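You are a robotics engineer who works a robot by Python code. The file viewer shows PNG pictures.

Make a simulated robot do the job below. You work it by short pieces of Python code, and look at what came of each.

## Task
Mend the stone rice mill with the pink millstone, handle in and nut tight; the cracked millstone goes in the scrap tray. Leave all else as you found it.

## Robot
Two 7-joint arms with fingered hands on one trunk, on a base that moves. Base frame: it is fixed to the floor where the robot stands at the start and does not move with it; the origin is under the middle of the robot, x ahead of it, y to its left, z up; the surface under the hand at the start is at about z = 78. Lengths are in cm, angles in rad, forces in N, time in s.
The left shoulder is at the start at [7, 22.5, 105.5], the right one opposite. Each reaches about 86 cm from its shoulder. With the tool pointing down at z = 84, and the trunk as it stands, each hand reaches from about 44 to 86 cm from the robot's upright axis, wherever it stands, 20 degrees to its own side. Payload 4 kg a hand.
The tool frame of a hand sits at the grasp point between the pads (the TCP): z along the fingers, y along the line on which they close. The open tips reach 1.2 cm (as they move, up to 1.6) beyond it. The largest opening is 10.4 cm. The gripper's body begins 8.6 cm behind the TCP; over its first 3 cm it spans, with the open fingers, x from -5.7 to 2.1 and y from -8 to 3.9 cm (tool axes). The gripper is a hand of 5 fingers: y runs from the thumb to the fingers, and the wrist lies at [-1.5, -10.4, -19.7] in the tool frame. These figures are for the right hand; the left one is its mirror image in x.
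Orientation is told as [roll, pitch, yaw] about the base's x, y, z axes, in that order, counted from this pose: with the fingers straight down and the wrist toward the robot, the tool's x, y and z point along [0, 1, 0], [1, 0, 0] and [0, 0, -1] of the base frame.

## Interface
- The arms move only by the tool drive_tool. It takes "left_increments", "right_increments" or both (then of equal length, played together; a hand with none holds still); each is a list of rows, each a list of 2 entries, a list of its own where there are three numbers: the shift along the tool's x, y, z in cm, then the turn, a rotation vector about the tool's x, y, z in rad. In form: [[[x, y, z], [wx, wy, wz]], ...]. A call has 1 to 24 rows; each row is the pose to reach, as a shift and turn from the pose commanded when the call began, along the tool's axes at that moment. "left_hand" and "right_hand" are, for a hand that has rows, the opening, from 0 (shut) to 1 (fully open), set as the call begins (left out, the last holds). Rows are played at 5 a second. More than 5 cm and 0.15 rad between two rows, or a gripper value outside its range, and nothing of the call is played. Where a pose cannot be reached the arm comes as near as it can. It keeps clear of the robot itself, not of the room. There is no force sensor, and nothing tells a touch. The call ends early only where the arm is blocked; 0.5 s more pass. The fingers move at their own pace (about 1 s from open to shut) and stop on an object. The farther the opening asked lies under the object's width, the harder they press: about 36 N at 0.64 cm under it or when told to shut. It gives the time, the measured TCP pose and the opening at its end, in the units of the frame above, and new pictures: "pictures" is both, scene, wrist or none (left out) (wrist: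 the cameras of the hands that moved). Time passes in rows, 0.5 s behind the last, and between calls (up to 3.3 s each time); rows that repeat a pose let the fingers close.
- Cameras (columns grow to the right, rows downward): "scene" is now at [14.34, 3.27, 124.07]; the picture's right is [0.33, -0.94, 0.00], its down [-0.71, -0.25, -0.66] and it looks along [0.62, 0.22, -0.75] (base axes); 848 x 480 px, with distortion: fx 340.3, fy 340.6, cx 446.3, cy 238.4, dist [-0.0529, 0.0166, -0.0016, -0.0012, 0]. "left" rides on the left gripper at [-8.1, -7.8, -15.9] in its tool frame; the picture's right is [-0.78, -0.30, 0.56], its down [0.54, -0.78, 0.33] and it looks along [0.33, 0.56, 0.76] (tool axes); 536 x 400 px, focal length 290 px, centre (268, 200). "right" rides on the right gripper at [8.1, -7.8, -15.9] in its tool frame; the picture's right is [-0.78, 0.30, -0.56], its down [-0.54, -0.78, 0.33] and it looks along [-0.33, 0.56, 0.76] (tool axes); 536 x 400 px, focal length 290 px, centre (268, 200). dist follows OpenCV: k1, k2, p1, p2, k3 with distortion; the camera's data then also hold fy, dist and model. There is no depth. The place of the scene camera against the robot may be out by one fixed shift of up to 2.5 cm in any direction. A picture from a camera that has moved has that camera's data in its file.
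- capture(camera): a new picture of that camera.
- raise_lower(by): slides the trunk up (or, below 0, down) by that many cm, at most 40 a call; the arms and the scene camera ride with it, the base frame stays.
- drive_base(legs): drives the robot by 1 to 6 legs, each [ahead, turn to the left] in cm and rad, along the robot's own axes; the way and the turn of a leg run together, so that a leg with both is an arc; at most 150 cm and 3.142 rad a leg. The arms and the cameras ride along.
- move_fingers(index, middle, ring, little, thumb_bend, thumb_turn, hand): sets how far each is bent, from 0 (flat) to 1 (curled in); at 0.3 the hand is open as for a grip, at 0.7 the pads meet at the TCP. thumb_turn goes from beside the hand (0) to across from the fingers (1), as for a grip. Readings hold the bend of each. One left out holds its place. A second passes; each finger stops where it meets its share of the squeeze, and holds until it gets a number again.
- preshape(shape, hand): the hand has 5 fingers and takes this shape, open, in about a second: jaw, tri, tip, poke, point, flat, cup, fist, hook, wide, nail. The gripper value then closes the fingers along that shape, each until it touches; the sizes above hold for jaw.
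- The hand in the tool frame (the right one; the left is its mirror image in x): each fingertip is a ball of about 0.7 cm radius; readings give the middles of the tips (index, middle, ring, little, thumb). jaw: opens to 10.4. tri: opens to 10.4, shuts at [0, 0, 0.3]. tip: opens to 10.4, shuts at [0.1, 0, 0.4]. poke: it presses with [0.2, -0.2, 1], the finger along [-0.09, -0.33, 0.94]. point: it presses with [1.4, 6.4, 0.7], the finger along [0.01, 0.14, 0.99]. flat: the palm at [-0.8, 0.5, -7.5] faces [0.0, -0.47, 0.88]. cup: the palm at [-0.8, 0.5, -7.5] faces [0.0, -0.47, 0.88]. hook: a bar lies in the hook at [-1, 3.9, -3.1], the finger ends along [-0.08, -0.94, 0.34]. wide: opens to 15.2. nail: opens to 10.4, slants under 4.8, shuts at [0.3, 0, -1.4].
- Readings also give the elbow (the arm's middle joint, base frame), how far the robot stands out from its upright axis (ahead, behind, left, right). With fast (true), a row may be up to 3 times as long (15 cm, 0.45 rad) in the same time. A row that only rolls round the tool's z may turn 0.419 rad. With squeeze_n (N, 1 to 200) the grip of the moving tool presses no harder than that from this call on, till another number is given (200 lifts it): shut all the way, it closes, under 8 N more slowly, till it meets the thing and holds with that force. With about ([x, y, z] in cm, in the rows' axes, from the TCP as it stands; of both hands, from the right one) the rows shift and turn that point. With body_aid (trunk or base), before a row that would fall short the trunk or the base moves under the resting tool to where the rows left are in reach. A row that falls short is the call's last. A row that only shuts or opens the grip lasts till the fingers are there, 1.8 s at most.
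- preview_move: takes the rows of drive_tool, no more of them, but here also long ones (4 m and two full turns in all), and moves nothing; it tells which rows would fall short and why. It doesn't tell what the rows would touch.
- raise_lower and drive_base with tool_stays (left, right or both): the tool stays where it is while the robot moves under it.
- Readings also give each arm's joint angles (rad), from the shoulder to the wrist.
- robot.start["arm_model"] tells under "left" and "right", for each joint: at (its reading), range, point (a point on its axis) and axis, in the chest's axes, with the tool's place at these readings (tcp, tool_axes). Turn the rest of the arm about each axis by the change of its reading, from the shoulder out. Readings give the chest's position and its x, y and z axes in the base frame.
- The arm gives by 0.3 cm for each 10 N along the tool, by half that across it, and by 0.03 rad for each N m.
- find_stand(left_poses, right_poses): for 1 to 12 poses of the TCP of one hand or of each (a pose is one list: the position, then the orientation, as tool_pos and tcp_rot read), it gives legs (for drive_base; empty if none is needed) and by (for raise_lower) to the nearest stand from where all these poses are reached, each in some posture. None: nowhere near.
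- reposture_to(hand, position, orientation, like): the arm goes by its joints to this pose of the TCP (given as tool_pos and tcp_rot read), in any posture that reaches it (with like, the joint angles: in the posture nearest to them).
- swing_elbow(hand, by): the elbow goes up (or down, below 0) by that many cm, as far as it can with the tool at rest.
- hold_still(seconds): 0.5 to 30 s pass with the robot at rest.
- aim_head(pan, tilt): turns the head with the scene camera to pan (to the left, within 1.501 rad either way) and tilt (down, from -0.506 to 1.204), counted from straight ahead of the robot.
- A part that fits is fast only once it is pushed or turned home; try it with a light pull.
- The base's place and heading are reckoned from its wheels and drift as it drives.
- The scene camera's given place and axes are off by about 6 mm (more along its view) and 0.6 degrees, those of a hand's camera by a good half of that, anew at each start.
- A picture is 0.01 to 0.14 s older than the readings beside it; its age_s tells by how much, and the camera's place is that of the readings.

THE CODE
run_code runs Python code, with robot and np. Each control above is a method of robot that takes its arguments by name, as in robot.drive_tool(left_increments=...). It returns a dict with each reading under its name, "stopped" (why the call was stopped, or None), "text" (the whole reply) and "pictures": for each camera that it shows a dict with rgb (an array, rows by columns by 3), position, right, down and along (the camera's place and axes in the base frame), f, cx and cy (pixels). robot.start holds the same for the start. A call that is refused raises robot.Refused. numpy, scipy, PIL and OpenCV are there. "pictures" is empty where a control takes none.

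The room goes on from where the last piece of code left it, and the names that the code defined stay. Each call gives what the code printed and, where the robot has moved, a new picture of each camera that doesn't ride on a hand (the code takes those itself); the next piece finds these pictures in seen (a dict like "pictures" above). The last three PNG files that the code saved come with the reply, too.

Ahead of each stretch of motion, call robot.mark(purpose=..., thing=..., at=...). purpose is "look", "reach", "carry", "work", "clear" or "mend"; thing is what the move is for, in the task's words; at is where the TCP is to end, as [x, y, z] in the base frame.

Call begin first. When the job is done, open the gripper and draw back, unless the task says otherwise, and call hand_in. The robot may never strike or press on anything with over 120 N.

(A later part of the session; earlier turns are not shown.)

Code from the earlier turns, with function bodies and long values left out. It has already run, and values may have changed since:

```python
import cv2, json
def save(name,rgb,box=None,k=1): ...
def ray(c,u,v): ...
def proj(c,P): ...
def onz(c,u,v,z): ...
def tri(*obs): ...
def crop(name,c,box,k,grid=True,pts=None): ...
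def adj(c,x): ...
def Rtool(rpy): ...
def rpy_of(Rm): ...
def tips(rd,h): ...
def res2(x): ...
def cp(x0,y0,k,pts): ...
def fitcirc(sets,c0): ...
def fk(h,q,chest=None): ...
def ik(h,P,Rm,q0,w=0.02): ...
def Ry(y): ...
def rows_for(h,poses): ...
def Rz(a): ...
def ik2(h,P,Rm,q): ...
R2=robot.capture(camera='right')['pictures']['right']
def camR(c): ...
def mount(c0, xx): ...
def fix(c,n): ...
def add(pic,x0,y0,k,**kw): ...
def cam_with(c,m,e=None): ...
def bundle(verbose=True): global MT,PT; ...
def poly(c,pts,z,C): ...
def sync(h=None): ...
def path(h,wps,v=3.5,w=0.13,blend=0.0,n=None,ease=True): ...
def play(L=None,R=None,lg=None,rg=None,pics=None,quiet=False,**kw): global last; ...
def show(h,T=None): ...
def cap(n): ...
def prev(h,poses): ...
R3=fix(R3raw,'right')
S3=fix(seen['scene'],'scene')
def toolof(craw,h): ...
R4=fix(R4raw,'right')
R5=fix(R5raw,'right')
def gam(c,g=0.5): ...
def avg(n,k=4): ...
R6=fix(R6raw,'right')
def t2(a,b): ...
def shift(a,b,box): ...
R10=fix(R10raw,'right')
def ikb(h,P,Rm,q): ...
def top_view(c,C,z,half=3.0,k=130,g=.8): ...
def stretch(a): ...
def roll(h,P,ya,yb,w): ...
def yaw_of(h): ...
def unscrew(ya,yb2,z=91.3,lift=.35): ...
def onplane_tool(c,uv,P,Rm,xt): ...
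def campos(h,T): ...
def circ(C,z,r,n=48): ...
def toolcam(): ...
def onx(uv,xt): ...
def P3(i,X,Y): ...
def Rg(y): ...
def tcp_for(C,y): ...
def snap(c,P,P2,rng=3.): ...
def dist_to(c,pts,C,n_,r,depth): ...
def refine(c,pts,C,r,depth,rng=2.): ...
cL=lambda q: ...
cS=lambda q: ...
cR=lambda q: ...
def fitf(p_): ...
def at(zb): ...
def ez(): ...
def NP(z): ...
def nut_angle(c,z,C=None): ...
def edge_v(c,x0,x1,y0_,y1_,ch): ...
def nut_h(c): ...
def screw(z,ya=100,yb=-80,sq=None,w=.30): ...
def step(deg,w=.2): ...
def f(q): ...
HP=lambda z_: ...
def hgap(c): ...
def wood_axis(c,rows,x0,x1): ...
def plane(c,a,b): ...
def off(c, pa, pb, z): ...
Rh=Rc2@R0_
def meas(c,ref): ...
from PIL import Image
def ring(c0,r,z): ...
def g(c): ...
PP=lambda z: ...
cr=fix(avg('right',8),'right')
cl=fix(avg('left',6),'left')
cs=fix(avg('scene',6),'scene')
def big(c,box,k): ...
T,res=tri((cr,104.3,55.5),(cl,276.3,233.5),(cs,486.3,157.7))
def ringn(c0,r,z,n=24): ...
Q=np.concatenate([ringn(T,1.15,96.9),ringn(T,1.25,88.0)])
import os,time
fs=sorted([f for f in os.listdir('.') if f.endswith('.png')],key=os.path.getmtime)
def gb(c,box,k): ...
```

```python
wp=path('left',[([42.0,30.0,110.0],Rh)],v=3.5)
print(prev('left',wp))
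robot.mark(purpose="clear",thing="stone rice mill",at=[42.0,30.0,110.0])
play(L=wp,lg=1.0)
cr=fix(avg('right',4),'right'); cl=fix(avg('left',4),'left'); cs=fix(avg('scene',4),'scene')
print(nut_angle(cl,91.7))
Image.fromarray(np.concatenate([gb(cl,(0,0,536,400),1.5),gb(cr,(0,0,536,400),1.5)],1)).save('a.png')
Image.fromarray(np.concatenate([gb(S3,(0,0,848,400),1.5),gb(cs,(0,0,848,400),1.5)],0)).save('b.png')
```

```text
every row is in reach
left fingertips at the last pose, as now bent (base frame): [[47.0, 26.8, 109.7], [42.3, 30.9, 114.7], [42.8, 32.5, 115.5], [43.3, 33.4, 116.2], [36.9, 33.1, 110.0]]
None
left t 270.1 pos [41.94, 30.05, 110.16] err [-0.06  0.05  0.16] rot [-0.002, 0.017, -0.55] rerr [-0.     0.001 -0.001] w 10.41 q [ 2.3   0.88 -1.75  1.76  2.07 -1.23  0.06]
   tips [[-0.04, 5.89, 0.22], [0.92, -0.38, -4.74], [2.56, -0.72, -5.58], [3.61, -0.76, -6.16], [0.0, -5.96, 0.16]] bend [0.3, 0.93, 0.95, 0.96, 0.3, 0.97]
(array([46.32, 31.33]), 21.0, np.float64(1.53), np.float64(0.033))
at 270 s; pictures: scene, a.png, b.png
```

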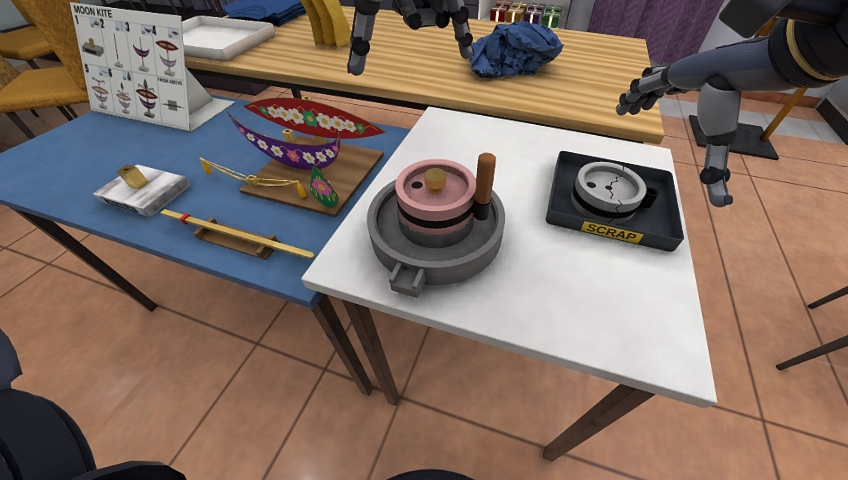

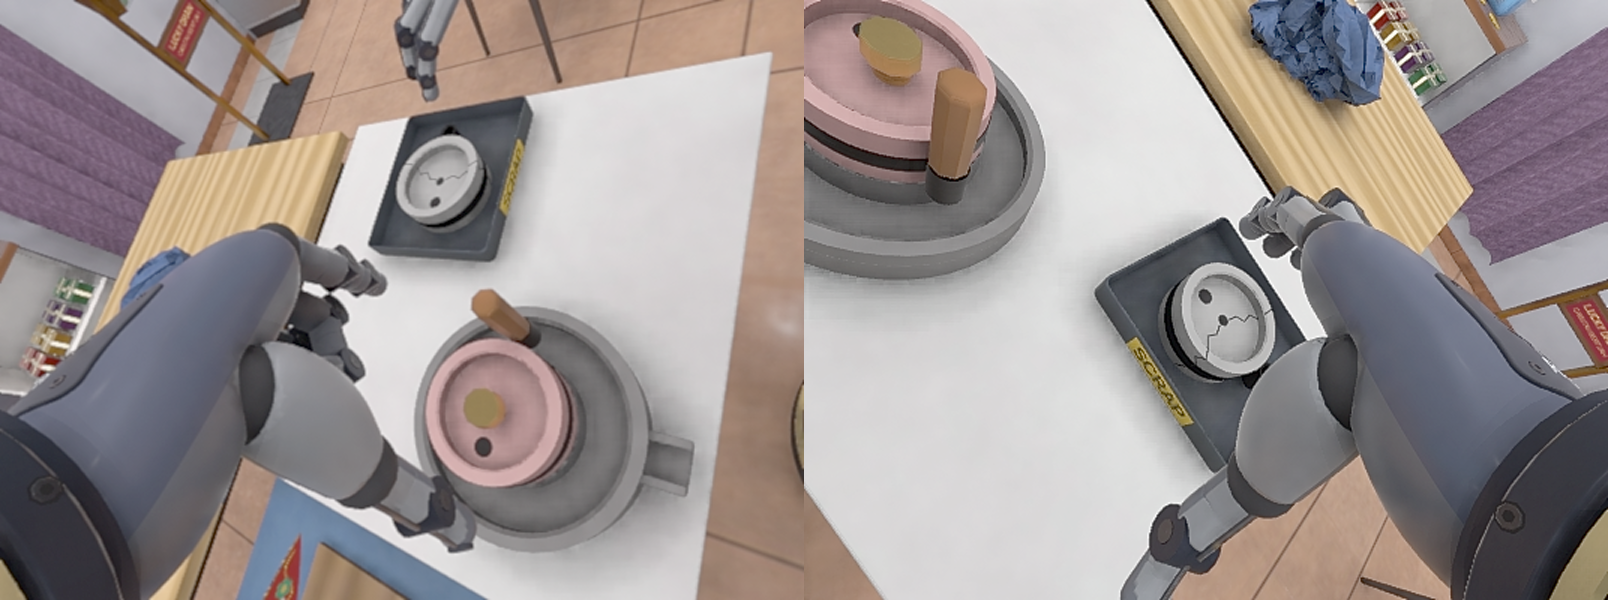

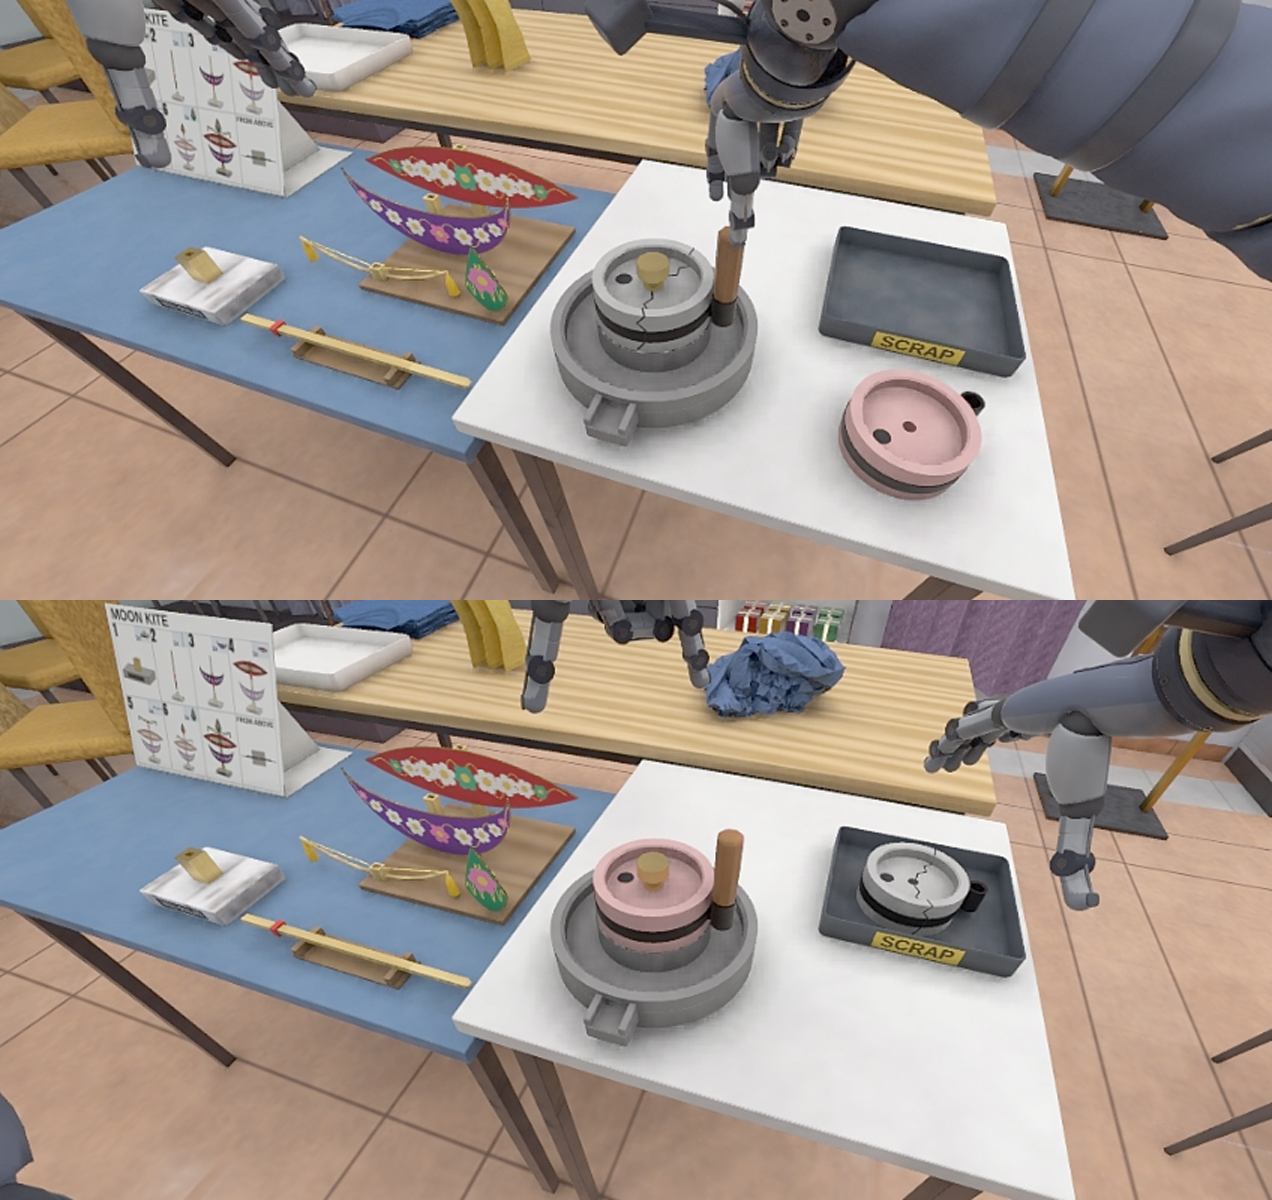

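Request:
hand_in()

```text
Handed in.
```

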